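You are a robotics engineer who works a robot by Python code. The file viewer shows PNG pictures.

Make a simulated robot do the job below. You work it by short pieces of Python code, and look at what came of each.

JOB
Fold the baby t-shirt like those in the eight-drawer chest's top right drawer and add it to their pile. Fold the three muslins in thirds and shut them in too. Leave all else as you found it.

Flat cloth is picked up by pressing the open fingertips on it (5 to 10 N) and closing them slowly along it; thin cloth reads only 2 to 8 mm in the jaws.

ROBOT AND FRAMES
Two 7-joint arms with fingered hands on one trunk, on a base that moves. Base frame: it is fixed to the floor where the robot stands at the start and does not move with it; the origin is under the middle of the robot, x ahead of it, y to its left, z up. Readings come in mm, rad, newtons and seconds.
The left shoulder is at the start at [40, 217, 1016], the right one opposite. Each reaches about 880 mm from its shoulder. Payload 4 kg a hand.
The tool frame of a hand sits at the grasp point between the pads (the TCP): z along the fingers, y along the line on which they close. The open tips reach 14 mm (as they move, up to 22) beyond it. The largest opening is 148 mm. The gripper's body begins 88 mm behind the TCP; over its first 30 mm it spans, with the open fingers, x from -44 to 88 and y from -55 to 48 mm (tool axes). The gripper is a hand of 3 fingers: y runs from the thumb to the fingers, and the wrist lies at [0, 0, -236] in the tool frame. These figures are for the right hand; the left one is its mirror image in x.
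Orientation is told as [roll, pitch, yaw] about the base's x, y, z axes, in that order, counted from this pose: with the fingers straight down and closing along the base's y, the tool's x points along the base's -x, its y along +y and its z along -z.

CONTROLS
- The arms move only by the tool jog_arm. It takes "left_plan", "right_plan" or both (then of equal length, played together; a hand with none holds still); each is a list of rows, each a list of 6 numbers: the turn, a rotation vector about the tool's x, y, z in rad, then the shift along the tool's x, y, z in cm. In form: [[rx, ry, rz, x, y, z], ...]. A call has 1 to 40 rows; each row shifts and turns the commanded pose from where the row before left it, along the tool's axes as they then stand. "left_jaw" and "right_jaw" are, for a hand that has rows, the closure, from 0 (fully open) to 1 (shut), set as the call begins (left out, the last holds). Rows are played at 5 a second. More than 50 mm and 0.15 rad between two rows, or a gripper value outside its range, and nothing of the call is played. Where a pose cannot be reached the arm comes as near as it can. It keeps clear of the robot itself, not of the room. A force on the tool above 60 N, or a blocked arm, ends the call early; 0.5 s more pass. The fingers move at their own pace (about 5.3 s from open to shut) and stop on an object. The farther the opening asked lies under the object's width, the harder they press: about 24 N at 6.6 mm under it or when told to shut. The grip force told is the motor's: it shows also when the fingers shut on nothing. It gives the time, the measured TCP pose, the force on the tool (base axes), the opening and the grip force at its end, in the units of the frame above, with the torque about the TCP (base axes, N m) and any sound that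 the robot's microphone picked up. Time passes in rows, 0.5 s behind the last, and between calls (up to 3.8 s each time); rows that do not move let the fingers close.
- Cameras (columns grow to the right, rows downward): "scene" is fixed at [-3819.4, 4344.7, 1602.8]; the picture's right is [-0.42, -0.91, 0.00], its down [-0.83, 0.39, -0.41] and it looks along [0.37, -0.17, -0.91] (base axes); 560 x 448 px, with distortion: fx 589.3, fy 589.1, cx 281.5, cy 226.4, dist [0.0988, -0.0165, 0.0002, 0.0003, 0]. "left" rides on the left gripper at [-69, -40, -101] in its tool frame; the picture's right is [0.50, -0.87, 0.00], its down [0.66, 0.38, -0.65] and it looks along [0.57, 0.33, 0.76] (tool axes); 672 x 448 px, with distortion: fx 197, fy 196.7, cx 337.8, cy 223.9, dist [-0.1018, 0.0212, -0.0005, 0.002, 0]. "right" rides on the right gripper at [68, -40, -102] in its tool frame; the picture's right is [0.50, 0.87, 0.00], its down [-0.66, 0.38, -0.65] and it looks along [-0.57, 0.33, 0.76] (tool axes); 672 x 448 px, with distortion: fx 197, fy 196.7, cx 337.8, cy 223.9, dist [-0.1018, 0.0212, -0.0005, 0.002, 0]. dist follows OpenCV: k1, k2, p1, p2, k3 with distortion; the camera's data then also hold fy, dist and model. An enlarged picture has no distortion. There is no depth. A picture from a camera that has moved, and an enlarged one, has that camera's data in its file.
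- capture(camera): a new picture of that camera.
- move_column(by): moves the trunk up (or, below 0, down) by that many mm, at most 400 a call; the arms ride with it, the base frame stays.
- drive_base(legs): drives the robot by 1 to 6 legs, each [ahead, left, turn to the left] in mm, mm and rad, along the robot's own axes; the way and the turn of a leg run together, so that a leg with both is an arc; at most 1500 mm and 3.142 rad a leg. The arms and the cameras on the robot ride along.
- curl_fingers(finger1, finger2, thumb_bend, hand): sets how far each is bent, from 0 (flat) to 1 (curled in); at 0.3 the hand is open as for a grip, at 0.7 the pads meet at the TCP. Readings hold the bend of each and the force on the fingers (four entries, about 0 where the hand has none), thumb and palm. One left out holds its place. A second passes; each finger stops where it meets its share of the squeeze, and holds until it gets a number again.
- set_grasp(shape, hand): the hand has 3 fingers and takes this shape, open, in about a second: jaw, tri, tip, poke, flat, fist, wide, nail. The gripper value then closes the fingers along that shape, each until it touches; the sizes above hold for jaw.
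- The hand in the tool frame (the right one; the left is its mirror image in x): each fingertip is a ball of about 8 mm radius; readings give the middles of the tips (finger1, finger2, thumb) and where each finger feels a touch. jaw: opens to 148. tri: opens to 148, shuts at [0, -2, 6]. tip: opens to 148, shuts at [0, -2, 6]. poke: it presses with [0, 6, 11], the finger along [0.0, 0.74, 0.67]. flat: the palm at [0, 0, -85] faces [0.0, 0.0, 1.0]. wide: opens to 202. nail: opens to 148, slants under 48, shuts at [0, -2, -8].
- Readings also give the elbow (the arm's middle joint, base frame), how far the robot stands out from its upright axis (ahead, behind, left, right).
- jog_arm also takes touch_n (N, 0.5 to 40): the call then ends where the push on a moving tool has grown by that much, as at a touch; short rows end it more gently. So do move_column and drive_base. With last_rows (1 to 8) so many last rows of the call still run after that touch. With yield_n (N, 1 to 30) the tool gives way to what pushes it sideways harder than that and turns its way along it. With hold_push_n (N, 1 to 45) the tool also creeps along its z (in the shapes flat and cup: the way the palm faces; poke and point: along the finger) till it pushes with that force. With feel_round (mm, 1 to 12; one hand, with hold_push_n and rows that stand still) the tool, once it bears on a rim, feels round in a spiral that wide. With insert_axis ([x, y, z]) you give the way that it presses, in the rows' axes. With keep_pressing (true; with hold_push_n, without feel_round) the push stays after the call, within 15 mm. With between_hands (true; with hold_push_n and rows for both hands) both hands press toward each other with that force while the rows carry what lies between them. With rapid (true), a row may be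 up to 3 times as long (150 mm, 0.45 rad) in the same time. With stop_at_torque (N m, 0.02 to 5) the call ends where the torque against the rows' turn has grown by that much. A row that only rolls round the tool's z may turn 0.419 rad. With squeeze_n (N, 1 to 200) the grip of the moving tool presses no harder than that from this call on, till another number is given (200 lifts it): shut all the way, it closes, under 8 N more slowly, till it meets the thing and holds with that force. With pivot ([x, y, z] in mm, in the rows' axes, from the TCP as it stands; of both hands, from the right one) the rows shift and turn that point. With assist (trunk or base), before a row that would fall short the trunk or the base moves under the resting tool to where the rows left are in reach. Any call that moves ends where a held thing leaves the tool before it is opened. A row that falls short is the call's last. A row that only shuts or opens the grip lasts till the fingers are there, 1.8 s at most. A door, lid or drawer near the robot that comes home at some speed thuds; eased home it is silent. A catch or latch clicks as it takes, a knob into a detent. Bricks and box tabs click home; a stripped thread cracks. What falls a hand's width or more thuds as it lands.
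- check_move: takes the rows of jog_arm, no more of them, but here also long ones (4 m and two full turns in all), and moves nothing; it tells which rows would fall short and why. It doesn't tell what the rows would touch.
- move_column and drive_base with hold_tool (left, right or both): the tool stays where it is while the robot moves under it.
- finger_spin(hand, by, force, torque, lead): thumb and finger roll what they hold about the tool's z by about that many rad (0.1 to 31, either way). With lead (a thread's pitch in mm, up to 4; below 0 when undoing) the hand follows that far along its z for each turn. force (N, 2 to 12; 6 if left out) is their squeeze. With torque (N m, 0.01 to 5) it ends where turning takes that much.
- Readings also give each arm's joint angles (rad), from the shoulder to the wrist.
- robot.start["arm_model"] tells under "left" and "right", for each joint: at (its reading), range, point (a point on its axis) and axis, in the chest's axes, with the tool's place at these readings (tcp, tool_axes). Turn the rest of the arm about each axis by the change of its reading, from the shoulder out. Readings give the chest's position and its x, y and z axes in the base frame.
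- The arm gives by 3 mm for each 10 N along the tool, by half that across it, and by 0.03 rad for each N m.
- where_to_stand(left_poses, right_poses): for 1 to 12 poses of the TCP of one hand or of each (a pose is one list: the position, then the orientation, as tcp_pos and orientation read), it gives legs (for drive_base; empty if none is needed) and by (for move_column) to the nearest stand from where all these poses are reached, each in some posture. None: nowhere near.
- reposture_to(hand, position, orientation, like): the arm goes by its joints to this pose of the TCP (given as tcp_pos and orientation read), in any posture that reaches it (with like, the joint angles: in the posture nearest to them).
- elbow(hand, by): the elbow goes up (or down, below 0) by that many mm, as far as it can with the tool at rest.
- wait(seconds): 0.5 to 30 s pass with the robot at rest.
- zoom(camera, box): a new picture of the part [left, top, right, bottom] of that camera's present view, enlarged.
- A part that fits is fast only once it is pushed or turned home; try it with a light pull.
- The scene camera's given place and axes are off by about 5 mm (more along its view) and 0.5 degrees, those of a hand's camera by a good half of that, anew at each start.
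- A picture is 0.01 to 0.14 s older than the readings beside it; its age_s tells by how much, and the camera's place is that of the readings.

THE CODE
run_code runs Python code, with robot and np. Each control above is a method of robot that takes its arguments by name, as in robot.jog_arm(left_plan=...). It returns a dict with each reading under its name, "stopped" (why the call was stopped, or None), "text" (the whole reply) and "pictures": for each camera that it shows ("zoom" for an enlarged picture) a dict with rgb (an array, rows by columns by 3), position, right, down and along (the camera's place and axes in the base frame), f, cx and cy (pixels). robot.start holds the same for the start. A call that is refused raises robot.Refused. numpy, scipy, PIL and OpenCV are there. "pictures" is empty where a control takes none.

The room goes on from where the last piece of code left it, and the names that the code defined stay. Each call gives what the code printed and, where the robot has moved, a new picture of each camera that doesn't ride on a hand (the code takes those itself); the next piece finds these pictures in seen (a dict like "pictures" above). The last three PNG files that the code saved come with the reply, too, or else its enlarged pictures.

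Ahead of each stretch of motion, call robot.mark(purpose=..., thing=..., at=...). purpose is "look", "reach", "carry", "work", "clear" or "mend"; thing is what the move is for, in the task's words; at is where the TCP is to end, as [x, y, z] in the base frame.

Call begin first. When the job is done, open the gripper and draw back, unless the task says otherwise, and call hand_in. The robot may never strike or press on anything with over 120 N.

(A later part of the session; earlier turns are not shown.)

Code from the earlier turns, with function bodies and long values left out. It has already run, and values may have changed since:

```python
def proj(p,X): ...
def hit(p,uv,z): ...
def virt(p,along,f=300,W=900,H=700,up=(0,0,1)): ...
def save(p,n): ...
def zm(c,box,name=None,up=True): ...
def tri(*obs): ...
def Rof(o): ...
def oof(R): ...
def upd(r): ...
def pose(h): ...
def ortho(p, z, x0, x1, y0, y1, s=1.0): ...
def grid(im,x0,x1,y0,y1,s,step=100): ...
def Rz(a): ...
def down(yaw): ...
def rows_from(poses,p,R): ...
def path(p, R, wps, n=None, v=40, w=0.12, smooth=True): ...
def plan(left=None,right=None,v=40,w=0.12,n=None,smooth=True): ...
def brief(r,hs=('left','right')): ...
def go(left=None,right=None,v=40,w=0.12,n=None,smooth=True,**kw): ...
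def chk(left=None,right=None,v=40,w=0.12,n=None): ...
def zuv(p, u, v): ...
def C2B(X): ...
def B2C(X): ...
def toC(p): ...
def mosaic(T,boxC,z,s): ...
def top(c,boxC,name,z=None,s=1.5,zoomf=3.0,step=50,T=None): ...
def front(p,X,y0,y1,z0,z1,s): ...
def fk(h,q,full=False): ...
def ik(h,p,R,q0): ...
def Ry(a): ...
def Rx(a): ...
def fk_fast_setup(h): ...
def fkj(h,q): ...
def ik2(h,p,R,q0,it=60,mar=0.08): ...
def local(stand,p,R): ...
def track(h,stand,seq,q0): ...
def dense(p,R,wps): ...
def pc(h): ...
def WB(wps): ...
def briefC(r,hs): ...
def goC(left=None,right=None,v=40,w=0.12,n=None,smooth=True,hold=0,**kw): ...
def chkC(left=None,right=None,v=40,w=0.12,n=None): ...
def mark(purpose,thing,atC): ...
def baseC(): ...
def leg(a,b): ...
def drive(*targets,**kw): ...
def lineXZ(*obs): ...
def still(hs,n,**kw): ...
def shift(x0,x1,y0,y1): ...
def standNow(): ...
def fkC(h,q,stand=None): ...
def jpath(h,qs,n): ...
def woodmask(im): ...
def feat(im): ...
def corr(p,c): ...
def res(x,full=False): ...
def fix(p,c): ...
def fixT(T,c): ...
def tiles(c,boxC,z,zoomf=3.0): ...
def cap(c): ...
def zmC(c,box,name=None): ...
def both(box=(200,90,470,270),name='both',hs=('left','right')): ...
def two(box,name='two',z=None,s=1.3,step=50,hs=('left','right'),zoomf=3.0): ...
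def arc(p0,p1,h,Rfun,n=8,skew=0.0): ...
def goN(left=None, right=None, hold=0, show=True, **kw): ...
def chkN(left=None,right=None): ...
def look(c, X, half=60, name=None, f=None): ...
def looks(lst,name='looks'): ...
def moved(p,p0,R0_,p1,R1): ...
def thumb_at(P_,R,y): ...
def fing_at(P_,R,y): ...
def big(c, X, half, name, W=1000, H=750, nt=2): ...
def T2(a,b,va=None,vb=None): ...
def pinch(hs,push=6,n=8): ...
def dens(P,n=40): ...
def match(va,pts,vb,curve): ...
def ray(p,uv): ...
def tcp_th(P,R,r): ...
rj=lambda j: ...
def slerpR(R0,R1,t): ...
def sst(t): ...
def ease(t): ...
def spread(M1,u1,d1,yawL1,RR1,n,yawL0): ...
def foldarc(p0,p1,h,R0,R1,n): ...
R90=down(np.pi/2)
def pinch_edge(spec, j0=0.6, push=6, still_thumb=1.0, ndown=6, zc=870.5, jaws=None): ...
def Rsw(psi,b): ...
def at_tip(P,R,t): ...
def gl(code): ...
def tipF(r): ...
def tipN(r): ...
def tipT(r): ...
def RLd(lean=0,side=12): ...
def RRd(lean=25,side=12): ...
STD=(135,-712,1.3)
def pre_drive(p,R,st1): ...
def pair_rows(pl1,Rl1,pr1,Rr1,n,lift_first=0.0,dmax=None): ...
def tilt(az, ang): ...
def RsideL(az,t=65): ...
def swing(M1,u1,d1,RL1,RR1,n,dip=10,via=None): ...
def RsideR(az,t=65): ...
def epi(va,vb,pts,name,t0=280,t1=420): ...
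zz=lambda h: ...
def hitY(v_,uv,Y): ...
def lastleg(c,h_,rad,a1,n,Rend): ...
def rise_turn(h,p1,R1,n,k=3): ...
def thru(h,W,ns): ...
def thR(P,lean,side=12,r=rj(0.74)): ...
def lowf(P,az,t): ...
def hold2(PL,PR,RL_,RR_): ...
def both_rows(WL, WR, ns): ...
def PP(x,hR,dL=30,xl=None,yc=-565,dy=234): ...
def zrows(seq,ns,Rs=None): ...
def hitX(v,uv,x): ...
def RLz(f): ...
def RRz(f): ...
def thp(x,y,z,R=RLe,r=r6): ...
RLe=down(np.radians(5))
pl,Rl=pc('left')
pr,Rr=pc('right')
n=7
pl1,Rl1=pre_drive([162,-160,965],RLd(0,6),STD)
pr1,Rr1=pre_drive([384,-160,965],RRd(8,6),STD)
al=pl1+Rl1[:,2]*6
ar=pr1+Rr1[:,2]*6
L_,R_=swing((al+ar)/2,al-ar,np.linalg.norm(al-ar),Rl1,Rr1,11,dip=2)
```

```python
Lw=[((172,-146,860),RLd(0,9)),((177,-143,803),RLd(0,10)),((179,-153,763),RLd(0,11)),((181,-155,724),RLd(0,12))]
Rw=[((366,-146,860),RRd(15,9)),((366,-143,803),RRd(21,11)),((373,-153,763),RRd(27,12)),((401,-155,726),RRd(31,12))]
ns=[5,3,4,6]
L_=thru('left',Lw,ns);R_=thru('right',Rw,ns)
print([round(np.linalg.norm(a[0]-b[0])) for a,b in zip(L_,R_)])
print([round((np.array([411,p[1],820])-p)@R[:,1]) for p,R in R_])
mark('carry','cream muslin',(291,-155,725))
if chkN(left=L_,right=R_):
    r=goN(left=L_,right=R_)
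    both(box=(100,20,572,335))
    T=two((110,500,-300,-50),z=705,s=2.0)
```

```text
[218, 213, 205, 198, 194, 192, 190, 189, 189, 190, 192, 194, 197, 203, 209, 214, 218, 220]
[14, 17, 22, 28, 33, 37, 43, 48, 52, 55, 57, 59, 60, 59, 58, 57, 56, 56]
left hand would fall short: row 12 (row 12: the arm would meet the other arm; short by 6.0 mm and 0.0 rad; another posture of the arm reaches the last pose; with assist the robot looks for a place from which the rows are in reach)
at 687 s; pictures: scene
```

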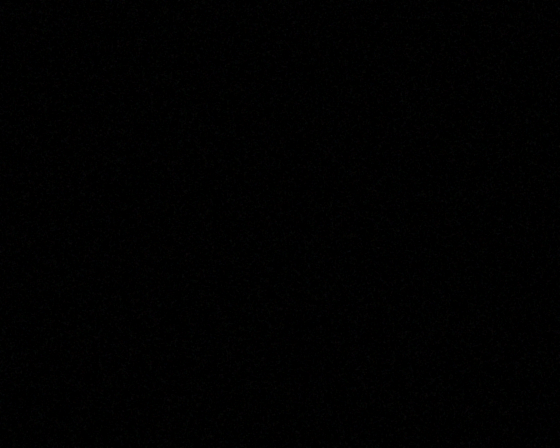

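```python
Lw=[((172,-146,860),RLd(0,9)),((176,-143,803),RLd(0,10)),((178,-153,763),RLd(0,11)),((181,-155,724),RLd(0,12))]
Rw=[((366,-146,860),RRd(15,9)),((366,-143,803),RRd(20,11)),((373,-153,763),RRd(25,12)),((400,-155,726),RRd(30,12))]
L_=thru('left',Lw,ns);R_=thru('right',Rw,ns)
if chkN(left=L_,right=R_):
    r=goN(left=L_,right=R_)
    both(box=(100,20,572,335))
    T=two((110,500,-300,-50),z=705,s=2.0)
```

```text
every row is in reach
t 690.6   baseC [ 140. -712.] 1.31 cz 1148.5
  left [ 182.1 -155.   724.3] [ 0.    -0.209  1.569] F [-0.   0.2  0.3] gap 4.8 grip 24.3 ff [0.0, 0.0, 0.1, 0.0, 0.0, 0.0] q [ 1.44  0.32 -2.02  1.5  -2.27  1.27 -0.31] el [ -59. -257. 1092.]
  right [ 400.9 -154.7  726. ] [ 0.527  0.211 -1.569] F [-0.9 -1.5  1.6] gap 2.2 grip 24.0 ff [0.1, 0.1, 0.0, 0.0, 0.0, 0.0] q [ 1.48 -0.01 -2.29  1.13 -2.26  1.45 -0.84] el [ 423. -374. 1098.]
at 691 s; pictures: scene, both.png, two.png
```

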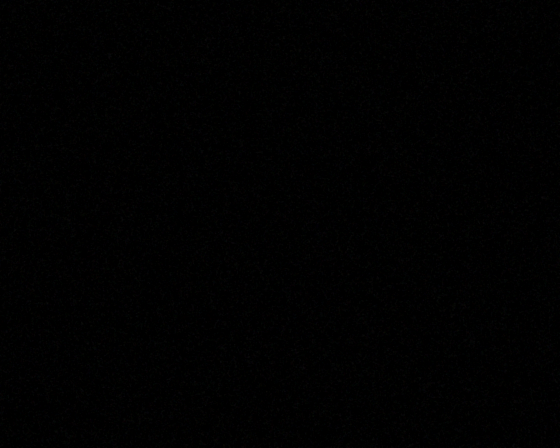

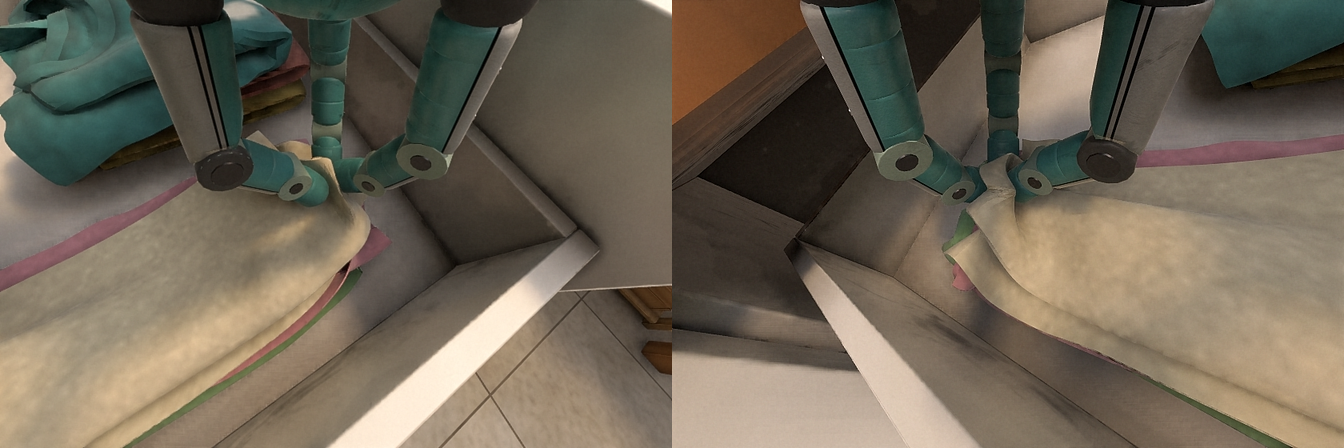

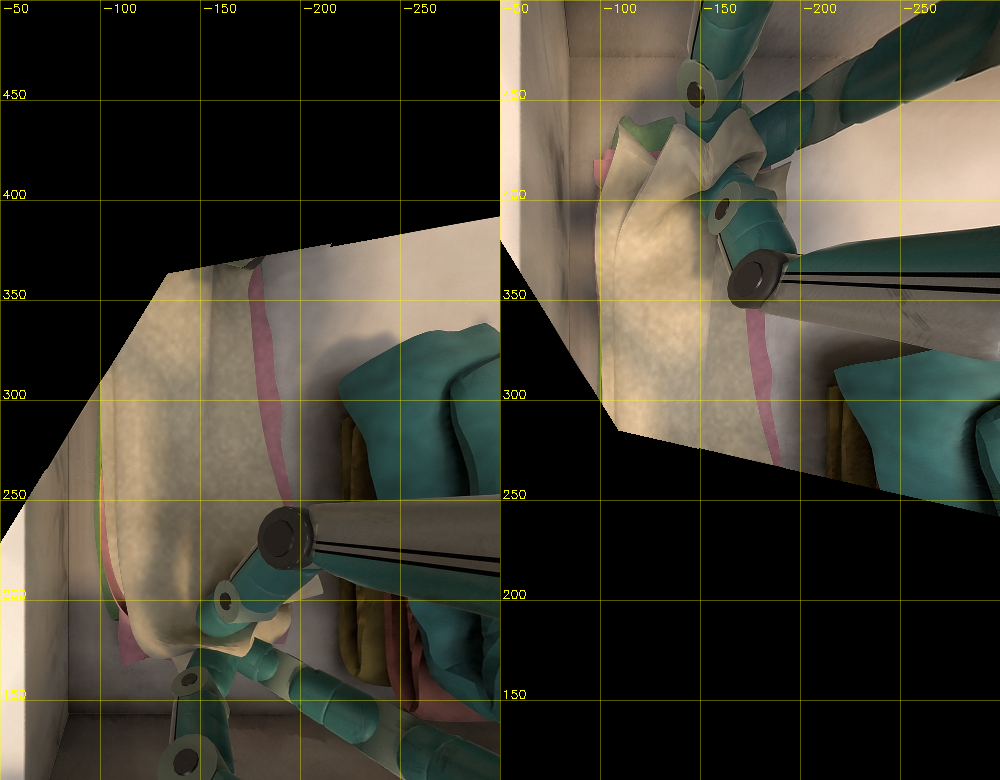

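```python
pl,Rl=pc('left');pr,Rr=pc('right')
mark('clear','cream muslin',(290,-160,880))
n=8
L_=[(pl+np.array([-2,4,4])*ease(i/n),Rl) for i in range(1,n+1)]
R_=[(pr+np.array([-2,4,9])*ease(i/n),Rr) for i in range(1,n+1)]
r=goN(left=L_,right=R_,left_jaw=0.7,right_jaw=0.7)
both(box=(100,20,572,335))
T=two((110,500,-300,-50),z=705,s=2.0)
```

```text
t 693.5   baseC [ 140. -712.] 1.31 cz 1148.5
  left [ 180.1 -151.4  728.1] [ 0.    -0.209  1.569] F [ 0.3 -0.1  0.1] gap 45.1 grip 0.0 ff [0.0, 0.0, 0.0, 0.0, 0.0, 0.1] q [ 1.45  0.33 -2.01  1.5  -2.26  1.27 -0.33] el [ -61. -256. 1094.]
  right [ 399.3 -151.9  734.9] [ 0.527  0.211 -1.569] F [ 0.3 -1.   0.3] gap 44.5 grip 0.0 ff [0.0, 0.0, 0.0, 0.1, 0.0, 0.0] q [ 1.5  -0.01 -2.28  1.14 -2.25  1.46 -0.85] el [ 423. -373. 1104.]
at 694 s; pictures: scene, both.png, two.png
```

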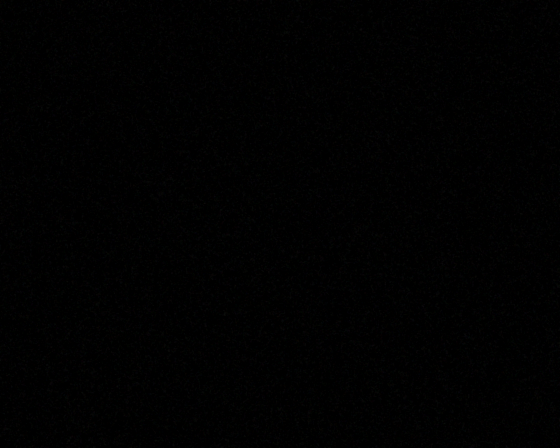

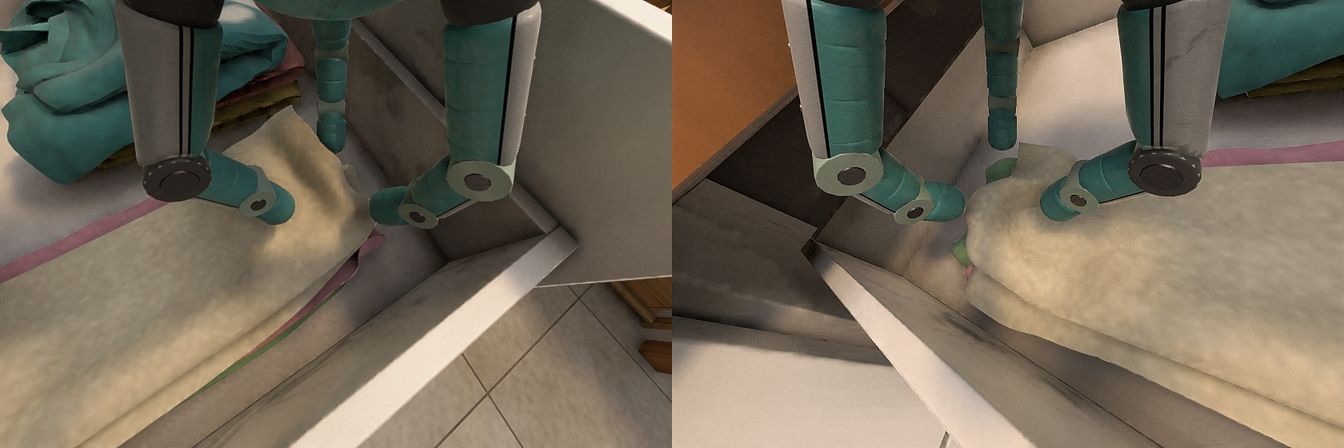

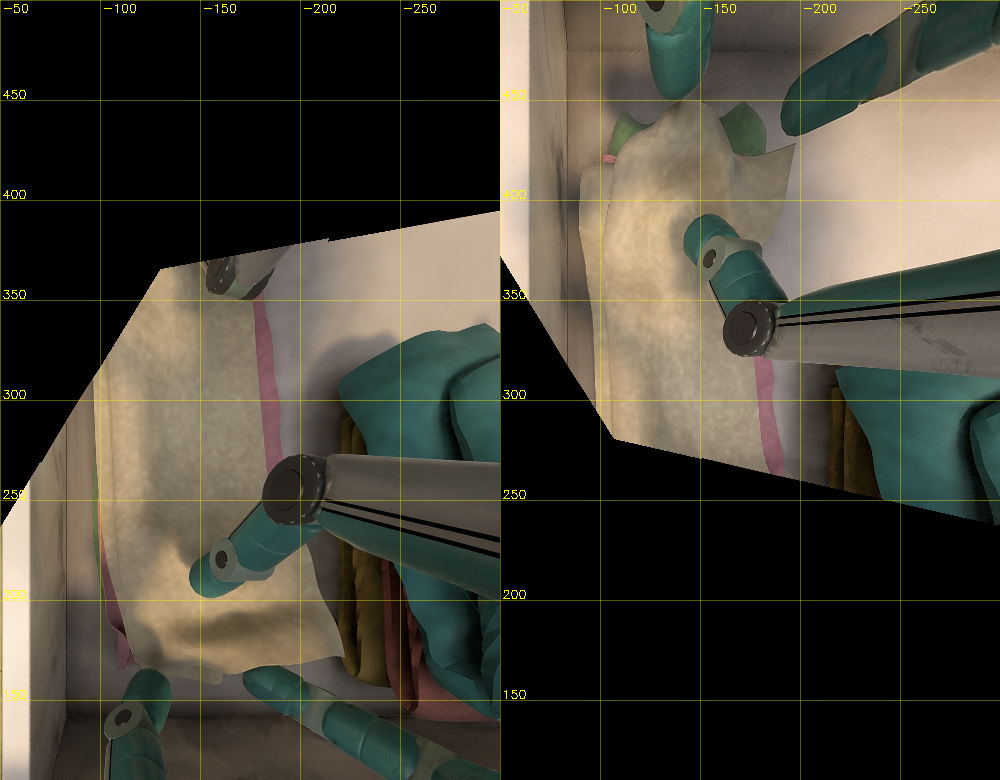

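```python
Lw=[((177,-154,760),RLd(0,12)),((170,-162,830),RLd(0,10)),((135,-185,885),RLd(0,8)),((95,-215,915),RLd(0,6))]
Rw=[((392,-153,752),RRd(29,12)),((366,-156,795),RRd(22,11)),((352,-163,870),RRd(11,7)),((355,-168,935),RRd(4,4))]
ns=[3,3,4,5]
L_=thru('left',Lw,ns);R_=thru('right',Rw,ns)
if chkN(left=L_,right=R_):
    r=goN(left=L_,right=R_)
    T=two((110,500,-440,-50),z=705,s=1.7)
    vb=big('right',(300,-160,705),190,'b')
    va=big('left',(250,-250,720),230,'a')
```

```text
every row is in reach
t 697.2   baseC [ 140. -712.] 1.31 cz 1148.5
  left [  95.3 -215.4  915.3] [ 0.002 -0.106  1.571] F [-0.1  0.6 -0.5] gap 45.1 grip 0.1 ff [0.0, 0.1, 0.1, 0.1, 0.0, 0.1] q [ 1.85  0.64 -1.94  2.   -2.01  1.54 -0.43] el [-174. -278. 1225.]
  right [ 355.8 -167.1  935.3] [ 0.066  0.072 -1.573] F [ 0.5 -0.4  0.4] gap 44.5 grip 0.1 ff [0.0, 0.0, 0.0, 0.0, 0.0, 0.0] q [ 1.84  0.24 -1.96  1.36 -1.81  1.57 -1.24] el [ 505. -407. 1233.]
at 697 s; pictures: scene, two.png, b.png, a.png
```

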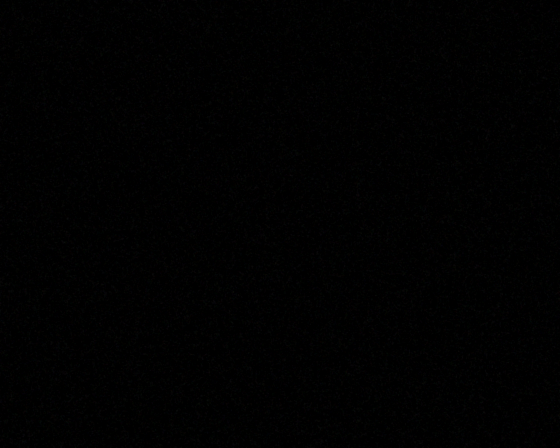

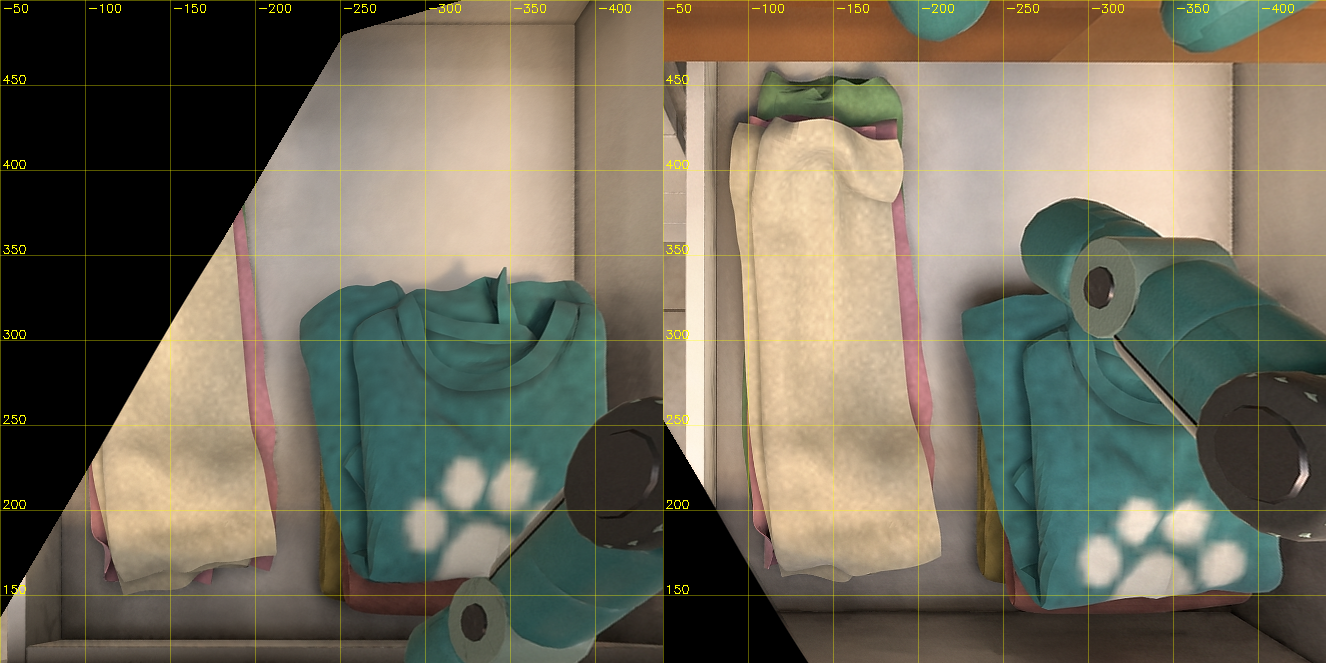

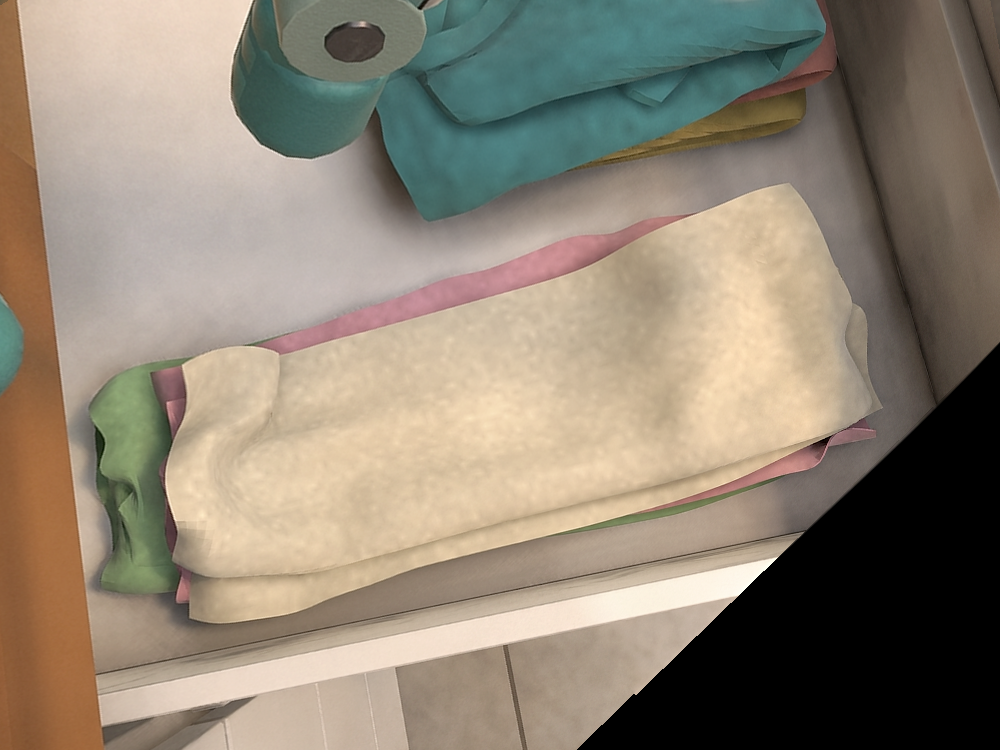

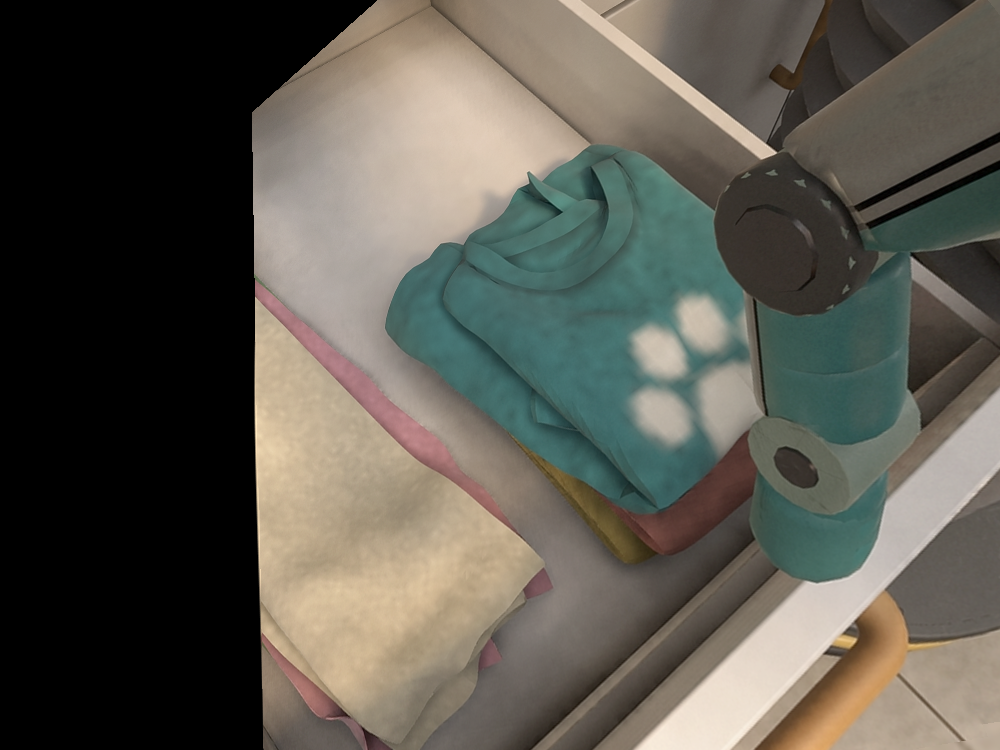

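```python
for uv in [(885,610),(905,640),(830,720)]: print(np.round(hit(va,uv,724)))
for uv in [(600,745),(900,480),(990,380),(660,748),(1000,470)]: print(np.round(hit(va,uv,812)))
vh=big('left',(85,-280,740),200,'a')
def RP(az,t): return Rz(np.radians(az))@Ry(-np.radians(t))@R90
for az,t in [(15,58),(25,55),(5,55)]:
    Lw=[((35,-275,890),RP(az*.3,15)),((15,-335,800),RP(az*.8,42)),((45,-354,722),RP(az,t)),((75,-354,717),RP(az,t))]
    print(az,t);c=chkC(left=Lw+[((426,-354,717),RP(az,t))])
```

```text
[  73. -300.  724.]
[  61. -297.  724.]
[  62. -253.  724.]
[ 118. -174.  812.]
[ 112. -292.  812.]
[ 114. -341.  812.]
[ 107. -185.  812.]
[  95. -318.  812.]
15 58
left hand would fall short: row 17, 18, 19, 20 (row 17: the arm would meet the robot's body; short by 33.0 mm and 0.0 rad; another posture of the arm reaches the last pose; with assist the robot looks for a place from which the rows are in reach)
25 55
left hand would fall short: row 14, 15, 16, 17, 18, 19, 20 (row 14: joint 5 at its end (1 is at the shoulder); short by 26.0 mm and 0.0 rad; another posture of the arm reaches the last pose; with assist the robot looks for a place from which the rows are in reach)
5 55
every row is in reach
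at 697 s; pictures: scene, a.png
```

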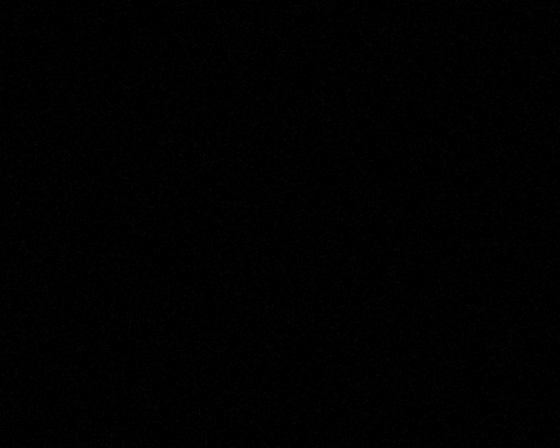

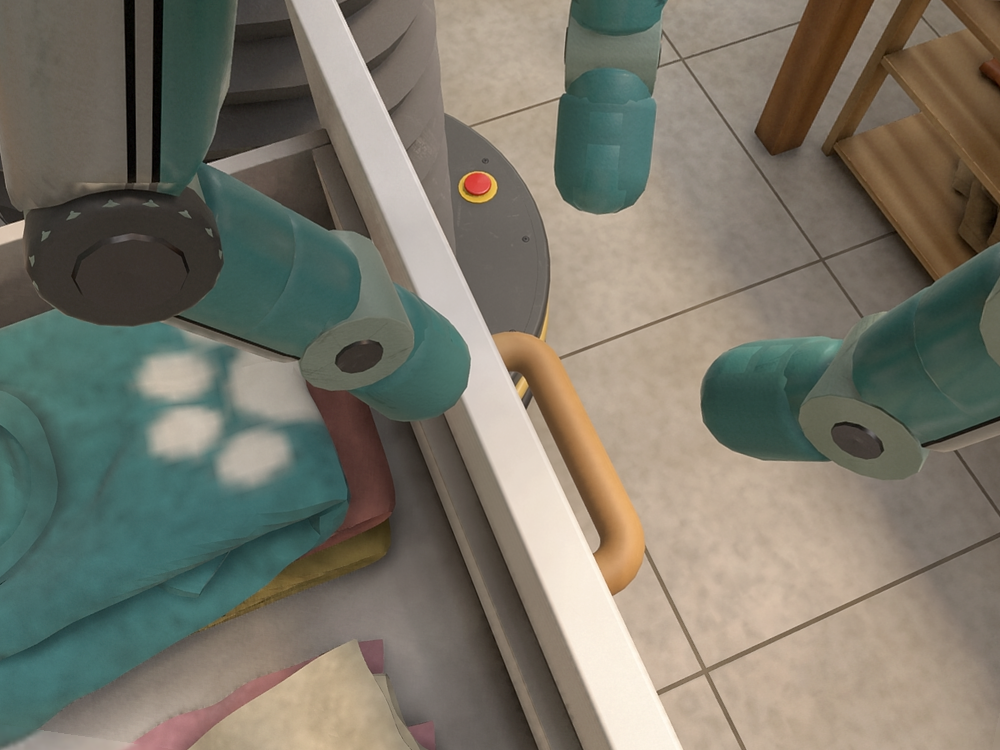

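```python
Rp=RP(0,62)
Lw=[((30,-232,885),RP(0,16)),((0,-242,805),RP(0,44)),((12,-244,742),RP(0,60)),((28,-244,729),Rp)]
c=chkC(left=Lw+[((398,-244,729),Rp)])
L_=thru('left',Lw,[4,5,4,3])
mark('reach','drawer handle',(52,-244,729))
if 'every row' in c['text'] and chkN(left=L_):
    r=goN(left=L_,left_jaw=0.88)
    vh2=big('left',(70,-244,724),90,'a')
```

```text
every row is in reach
every row is in reach
t 700.8   baseC [ 140. -712.] 1.31 cz 1147.8
  left [  27.  -243.9  728.9] [-1.082  0.003  1.571] F [ 0.7 -1.  -0.8] gap 17.3 grip 0.0 ff [0.0, 0.0, 0.0, 0.1, 0.0, 0.0] q [ 0.74  1.11 -1.45  1.6  -0.62  0.7  -2.12] el [-332. -411. 1011.]
at 701 s; pictures: scene, a.png
```

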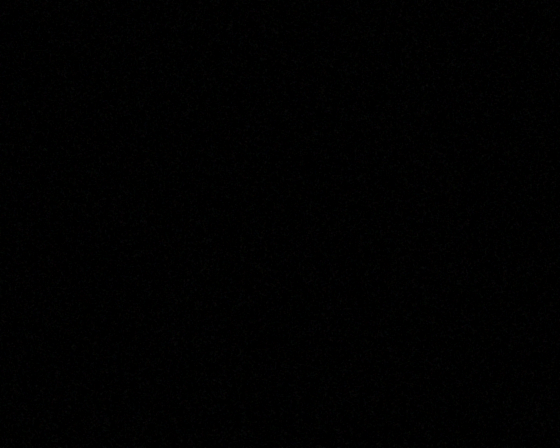

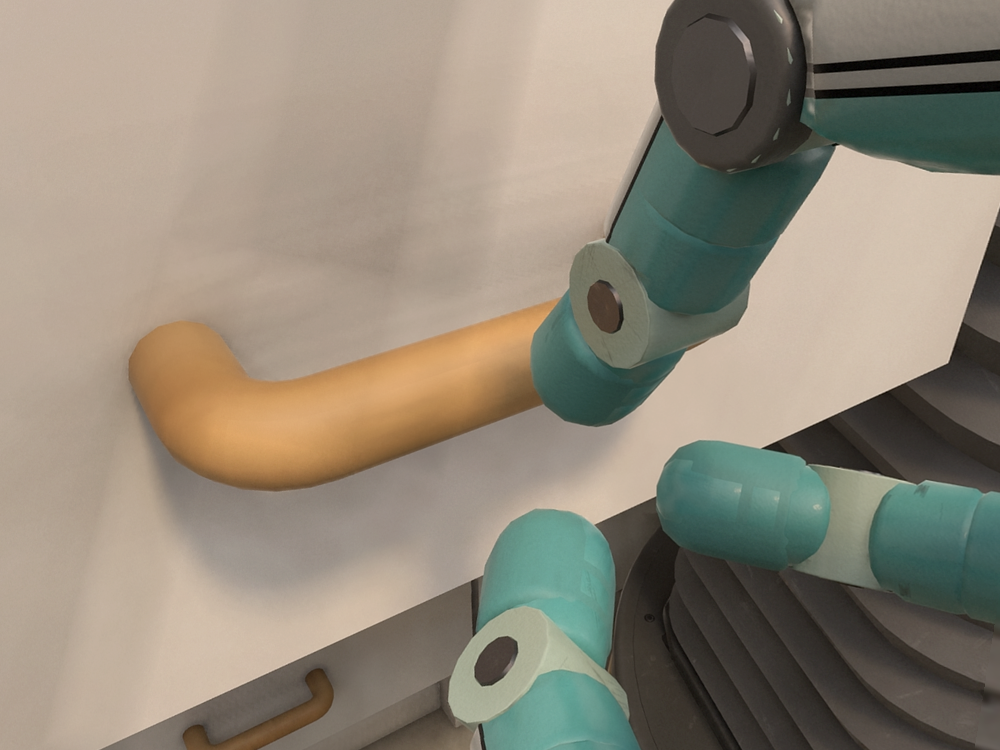

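```python
def line2(v,uv):
    d=ray(v,uv);return v['position'][[0,2]],d[[0,2]]
for ua,ub in [((585,465),(400,403)),((562,408),(520,362))]:
    (a,da),(b,db)=line2(vh,ua),line2(vh2,ub)
    t=np.linalg.solve(np.array([da,-db]).T,b-a);print(np.round(a+da*t[0],1))
print(np.round(hitX(vh2,(400,352),70)),np.round(hitX(vh2,(400,455),70)))
print([l for l in r['text'].split('\n') if l.startswith('left_fingertips')])
```

```text
[ 66.8 727.8]
[ 65.4 728.9]
[  70. -225.  735.] [  70. -223.  714.]
['left_fingertips: [[-13.2, 8.1, 6.2], [15.4, 8.8, 5.5], [-0.5, -17.1, 5.7]]']
at 701 s; pictures: none, as the robot has not moved
```

```python
p,R=pc('left')
xs=[34,41,47,51]+[51+(381-51)*(0.5-0.5*np.cos(np.pi*(0.08+0.86*i/24))-(0.5-0.5*np.cos(np.pi*0.08)))/((0.5-0.5*np.cos(np.pi*0.94))-(0.5-0.5*np.cos(np.pi*0.08))) for i in range(1,25)]
L_=[((x,-244,731.3 if i else 730.3),Rp) for i,x in enumerate(xs)]
print(np.round(xs))
mark('work','drawer',(397,-244,731))
if chkN(left=L_):
    r=goN(left=L_)
    va=big('left',(420,-244,740),200,'a')
    vb=big('right',(430,-244,800),200,'b')
```

```text
[ 34.  41.  47.  51.  57.  65.  74.  86.  99. 113. 129. 146. 164. 182.
 201. 220. 239. 258. 276. 293. 310. 325. 338. 351. 361. 370. 376. 381.]
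every row is in reach
t 706.8   baseC [ 140. -712.] 1.31 cz 1147.8
  left [ 380.7 -244.   731. ] [-1.08  -0.004  1.573] F [-2.  -0.7 -0.9] gap 17.9 grip 0.1 ff [3.0, 3.3, 0.0, 0.0, 4.1, 0.0] q [ 1.11  0.32 -1.86  1.4  -0.67  0.06 -1.37] el [ -68. -292.  983.]
  >> left_touch: [[-14.4, 3.7, 11.2], [15.4, 2.8, 11.6], [-0.8, -11.7, 9.4]]
at 707 s; pictures: scene, a.png, b.png
```

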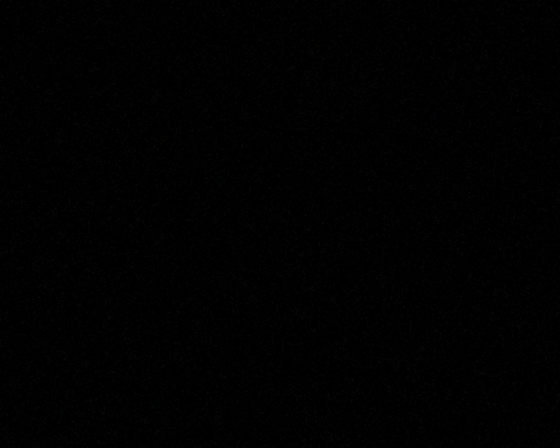

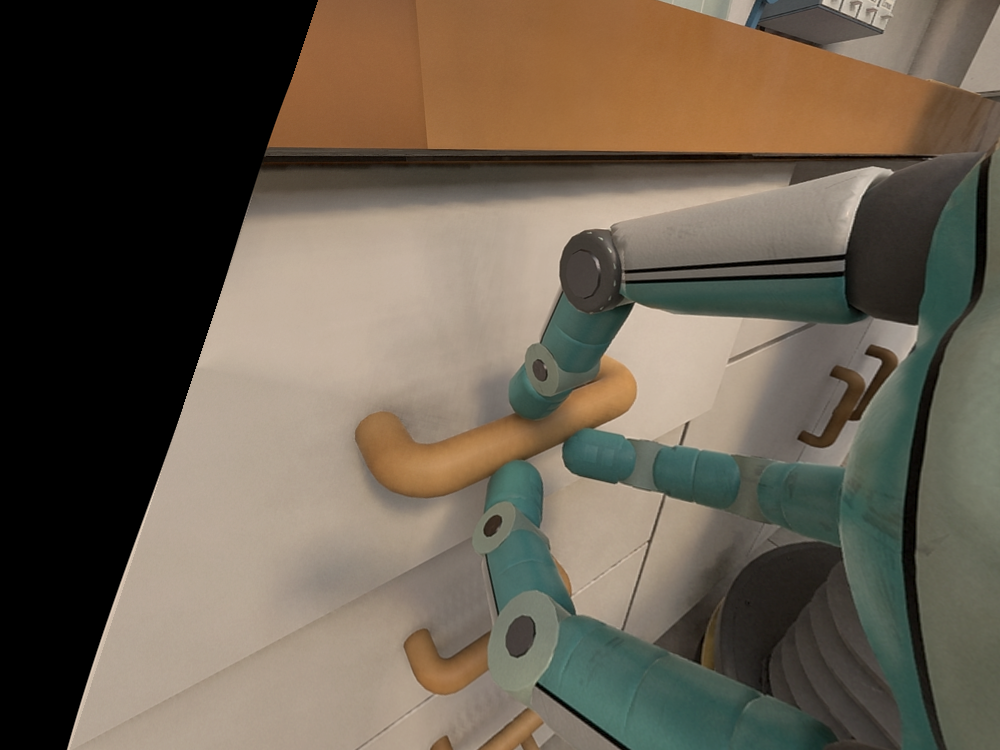

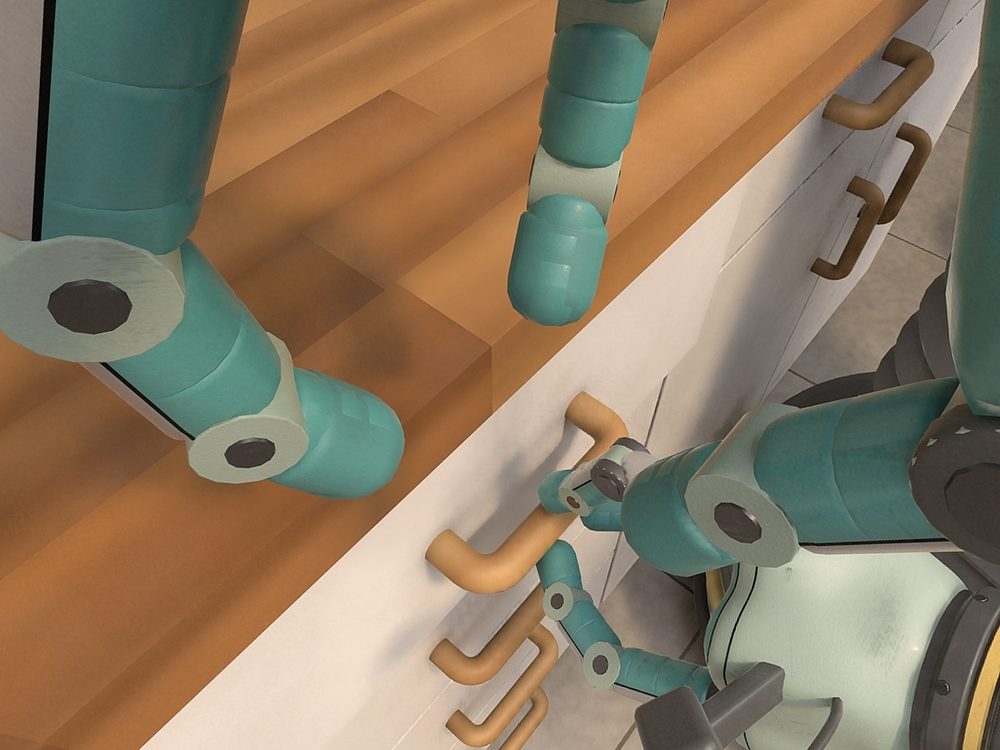

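```python
L_=[((381+3.5*i,-244,731.3),Rp) for i in range(1,9)]
if chkN(left=L_):
    r=goN(left=L_,touch_n=7)
    print(r['stopped']);print([l for l in r['text'].split('\n') if 'sound' in l.lower() or 'heard' in l.lower()])
    va=big('left',(430,-330,720),200,'a')
```

```text
every row is in reach
t 708.9 STOP: stopped in row 8 (left hand): the force on the tool changed by as much as was asked; the commanded pose now lies on the row's line, as far along as the tool got baseC [ 141. -713.] 1.31 cz 1147.8
  left [ 397.  -243.9  731. ] [-1.086  0.003  1.571] F [-3.3 -1.8 -1.3] gap 18.2 grip 0.0 ff [3.6, 4.3, 0.1, 0.0, 5.0, 0.0] q [ 1.1   0.28 -1.85  1.35 -0.68  0.08 -1.36] el [ -52. -293.  980.]
  >> left_touch: [[-14.5, 3.0, 11.1], [15.1, 3.4, 10.5], [0.4, -12.1, 9.1]]
  >> heard: thud
  >> stopped in row 8 (left hand): the force on the tool changed by as much as was asked; the commanded pose now lies on the row's line, as far along as the tool got
stopped in row 8 (left hand): the force on the tool changed by as much as was asked; the commanded pose now lies on the row's line, as far along as the tool got
['heard: thud']
at 709 s; pictures: scene, a.png
```

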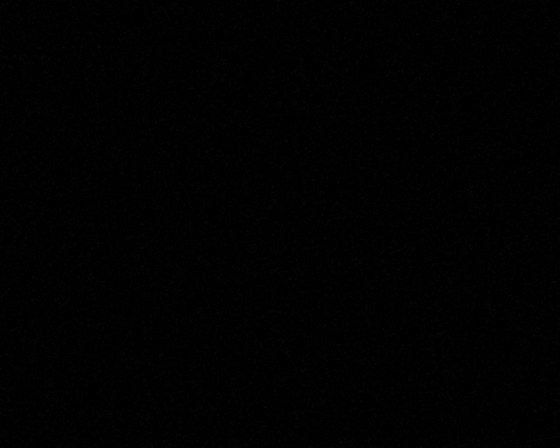

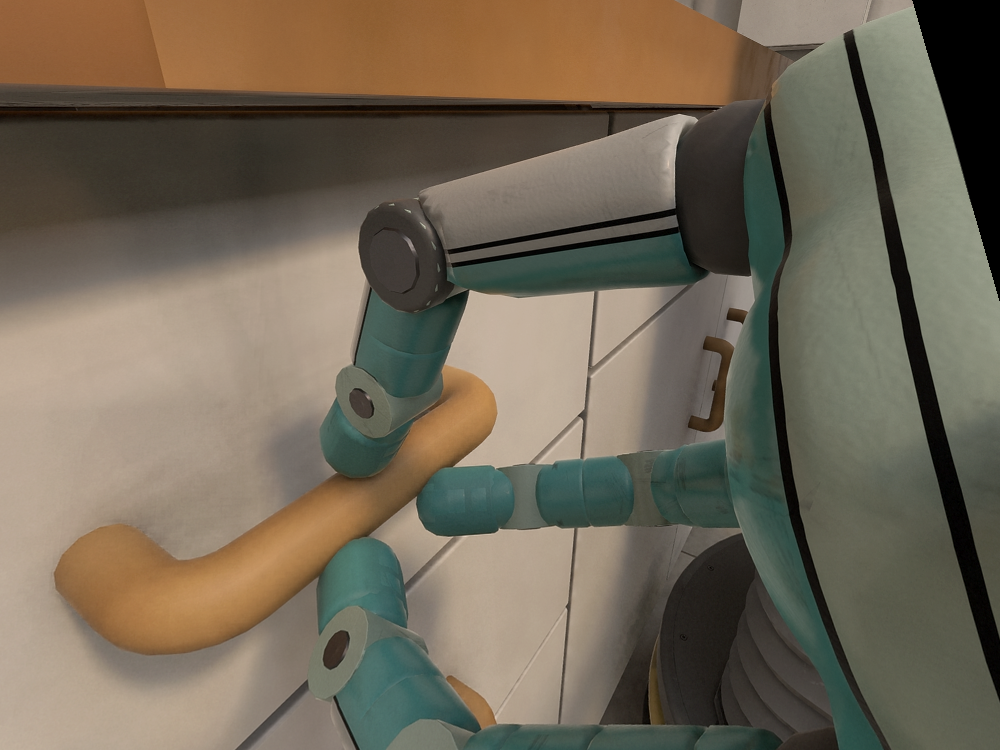

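```python
p,R=pc('left');pr,Rr=pc('right')
Lw=[(p+[-1,0,0],Rp),(p+[-30,0,8],Rp),((270,-244,775),RP(0,62)),((190,-244,810),RP(0,62))]
Rw=[(pr,Rr),(pr+[0,-3,5],Rr),((350,-215,985),Rr),((345,-250,1010),Rr)]
ns=[2,3,6,7]
L_=thru('left',Lw,ns);R_=thru('right',Rw,ns)
mark('clear','drawer',(190,-244,810))
if chkN(left=L_,right=R_):
    r=goN(left=L_,right=R_,left_jaw=0.2,right_jaw=0.2)
    va=big('left',(441,-290,700),330,'a')
    vb=big('right',(700,-450,860),520,'b')
```

```text
every row is in reach
t 714.5   baseC [ 140. -712.] 1.31 cz 1147.9
  left [ 191.6 -243.4  810.7] [-1.08  -0.002  1.573] F [ 1.4 -0.2 -0.5] gap 115.5 grip 0.1 ff [0.1, 0.1, 0.1, 0.1, 0.1, 0.0] q [ 1.24  0.87 -1.87  1.87 -0.75  0.19 -1.4 ] el [-253. -319. 1056.]
  right [ 344.3 -249.3 1010.3] [ 0.068  0.072 -1.573] F [ 0.2 -0.7  0.3] gap 116.8 grip 0.0 ff [0.0, 0.0, 0.1, 0.0, 0.1, 0.0] q [ 2.02  0.37 -1.9   1.72 -1.78  1.66 -1.07] el [ 540. -448. 1292.]
at 714 s; pictures: scene, a.png, b.png
```

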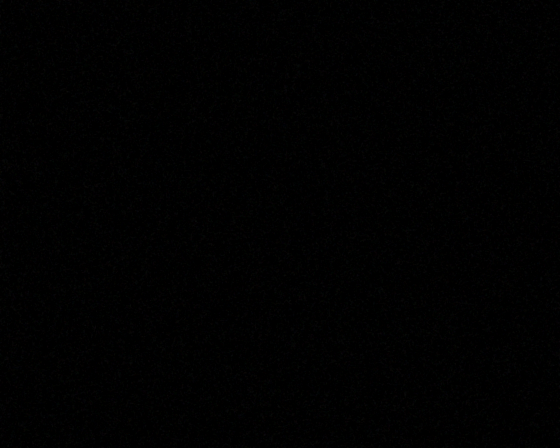

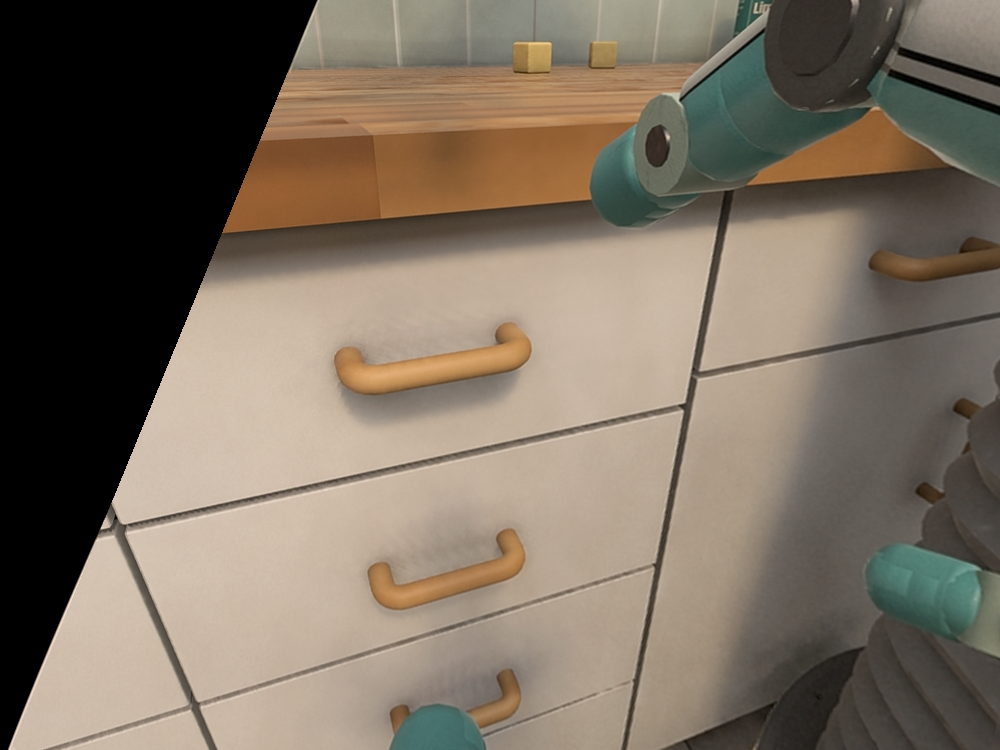

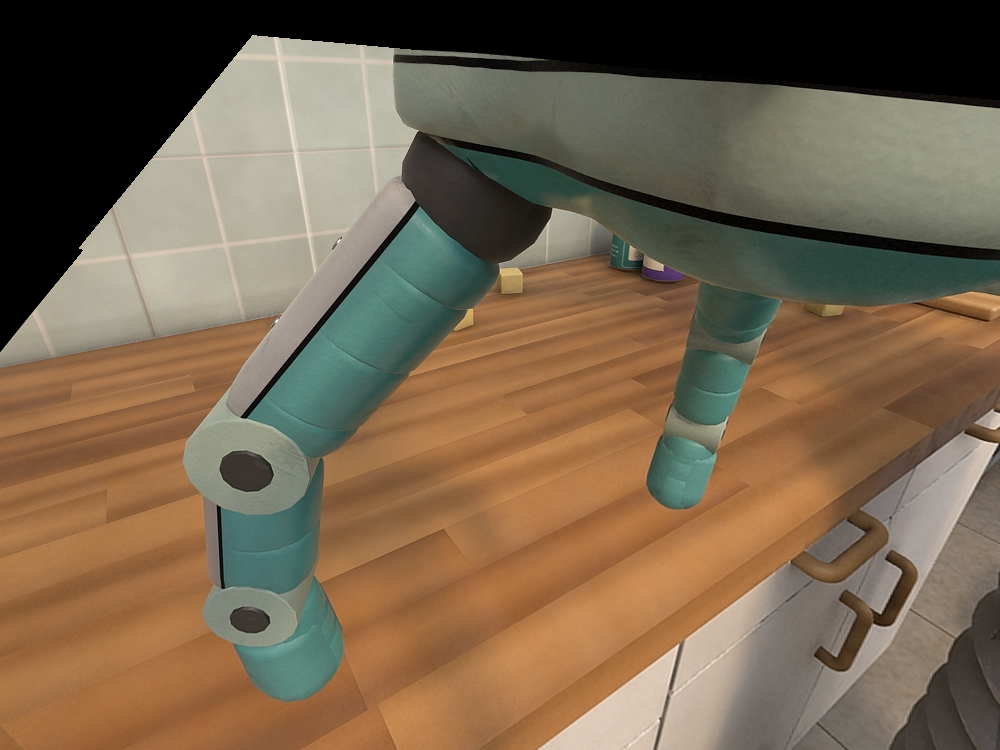

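Request:
hand_in()

```text
Handed in.
```

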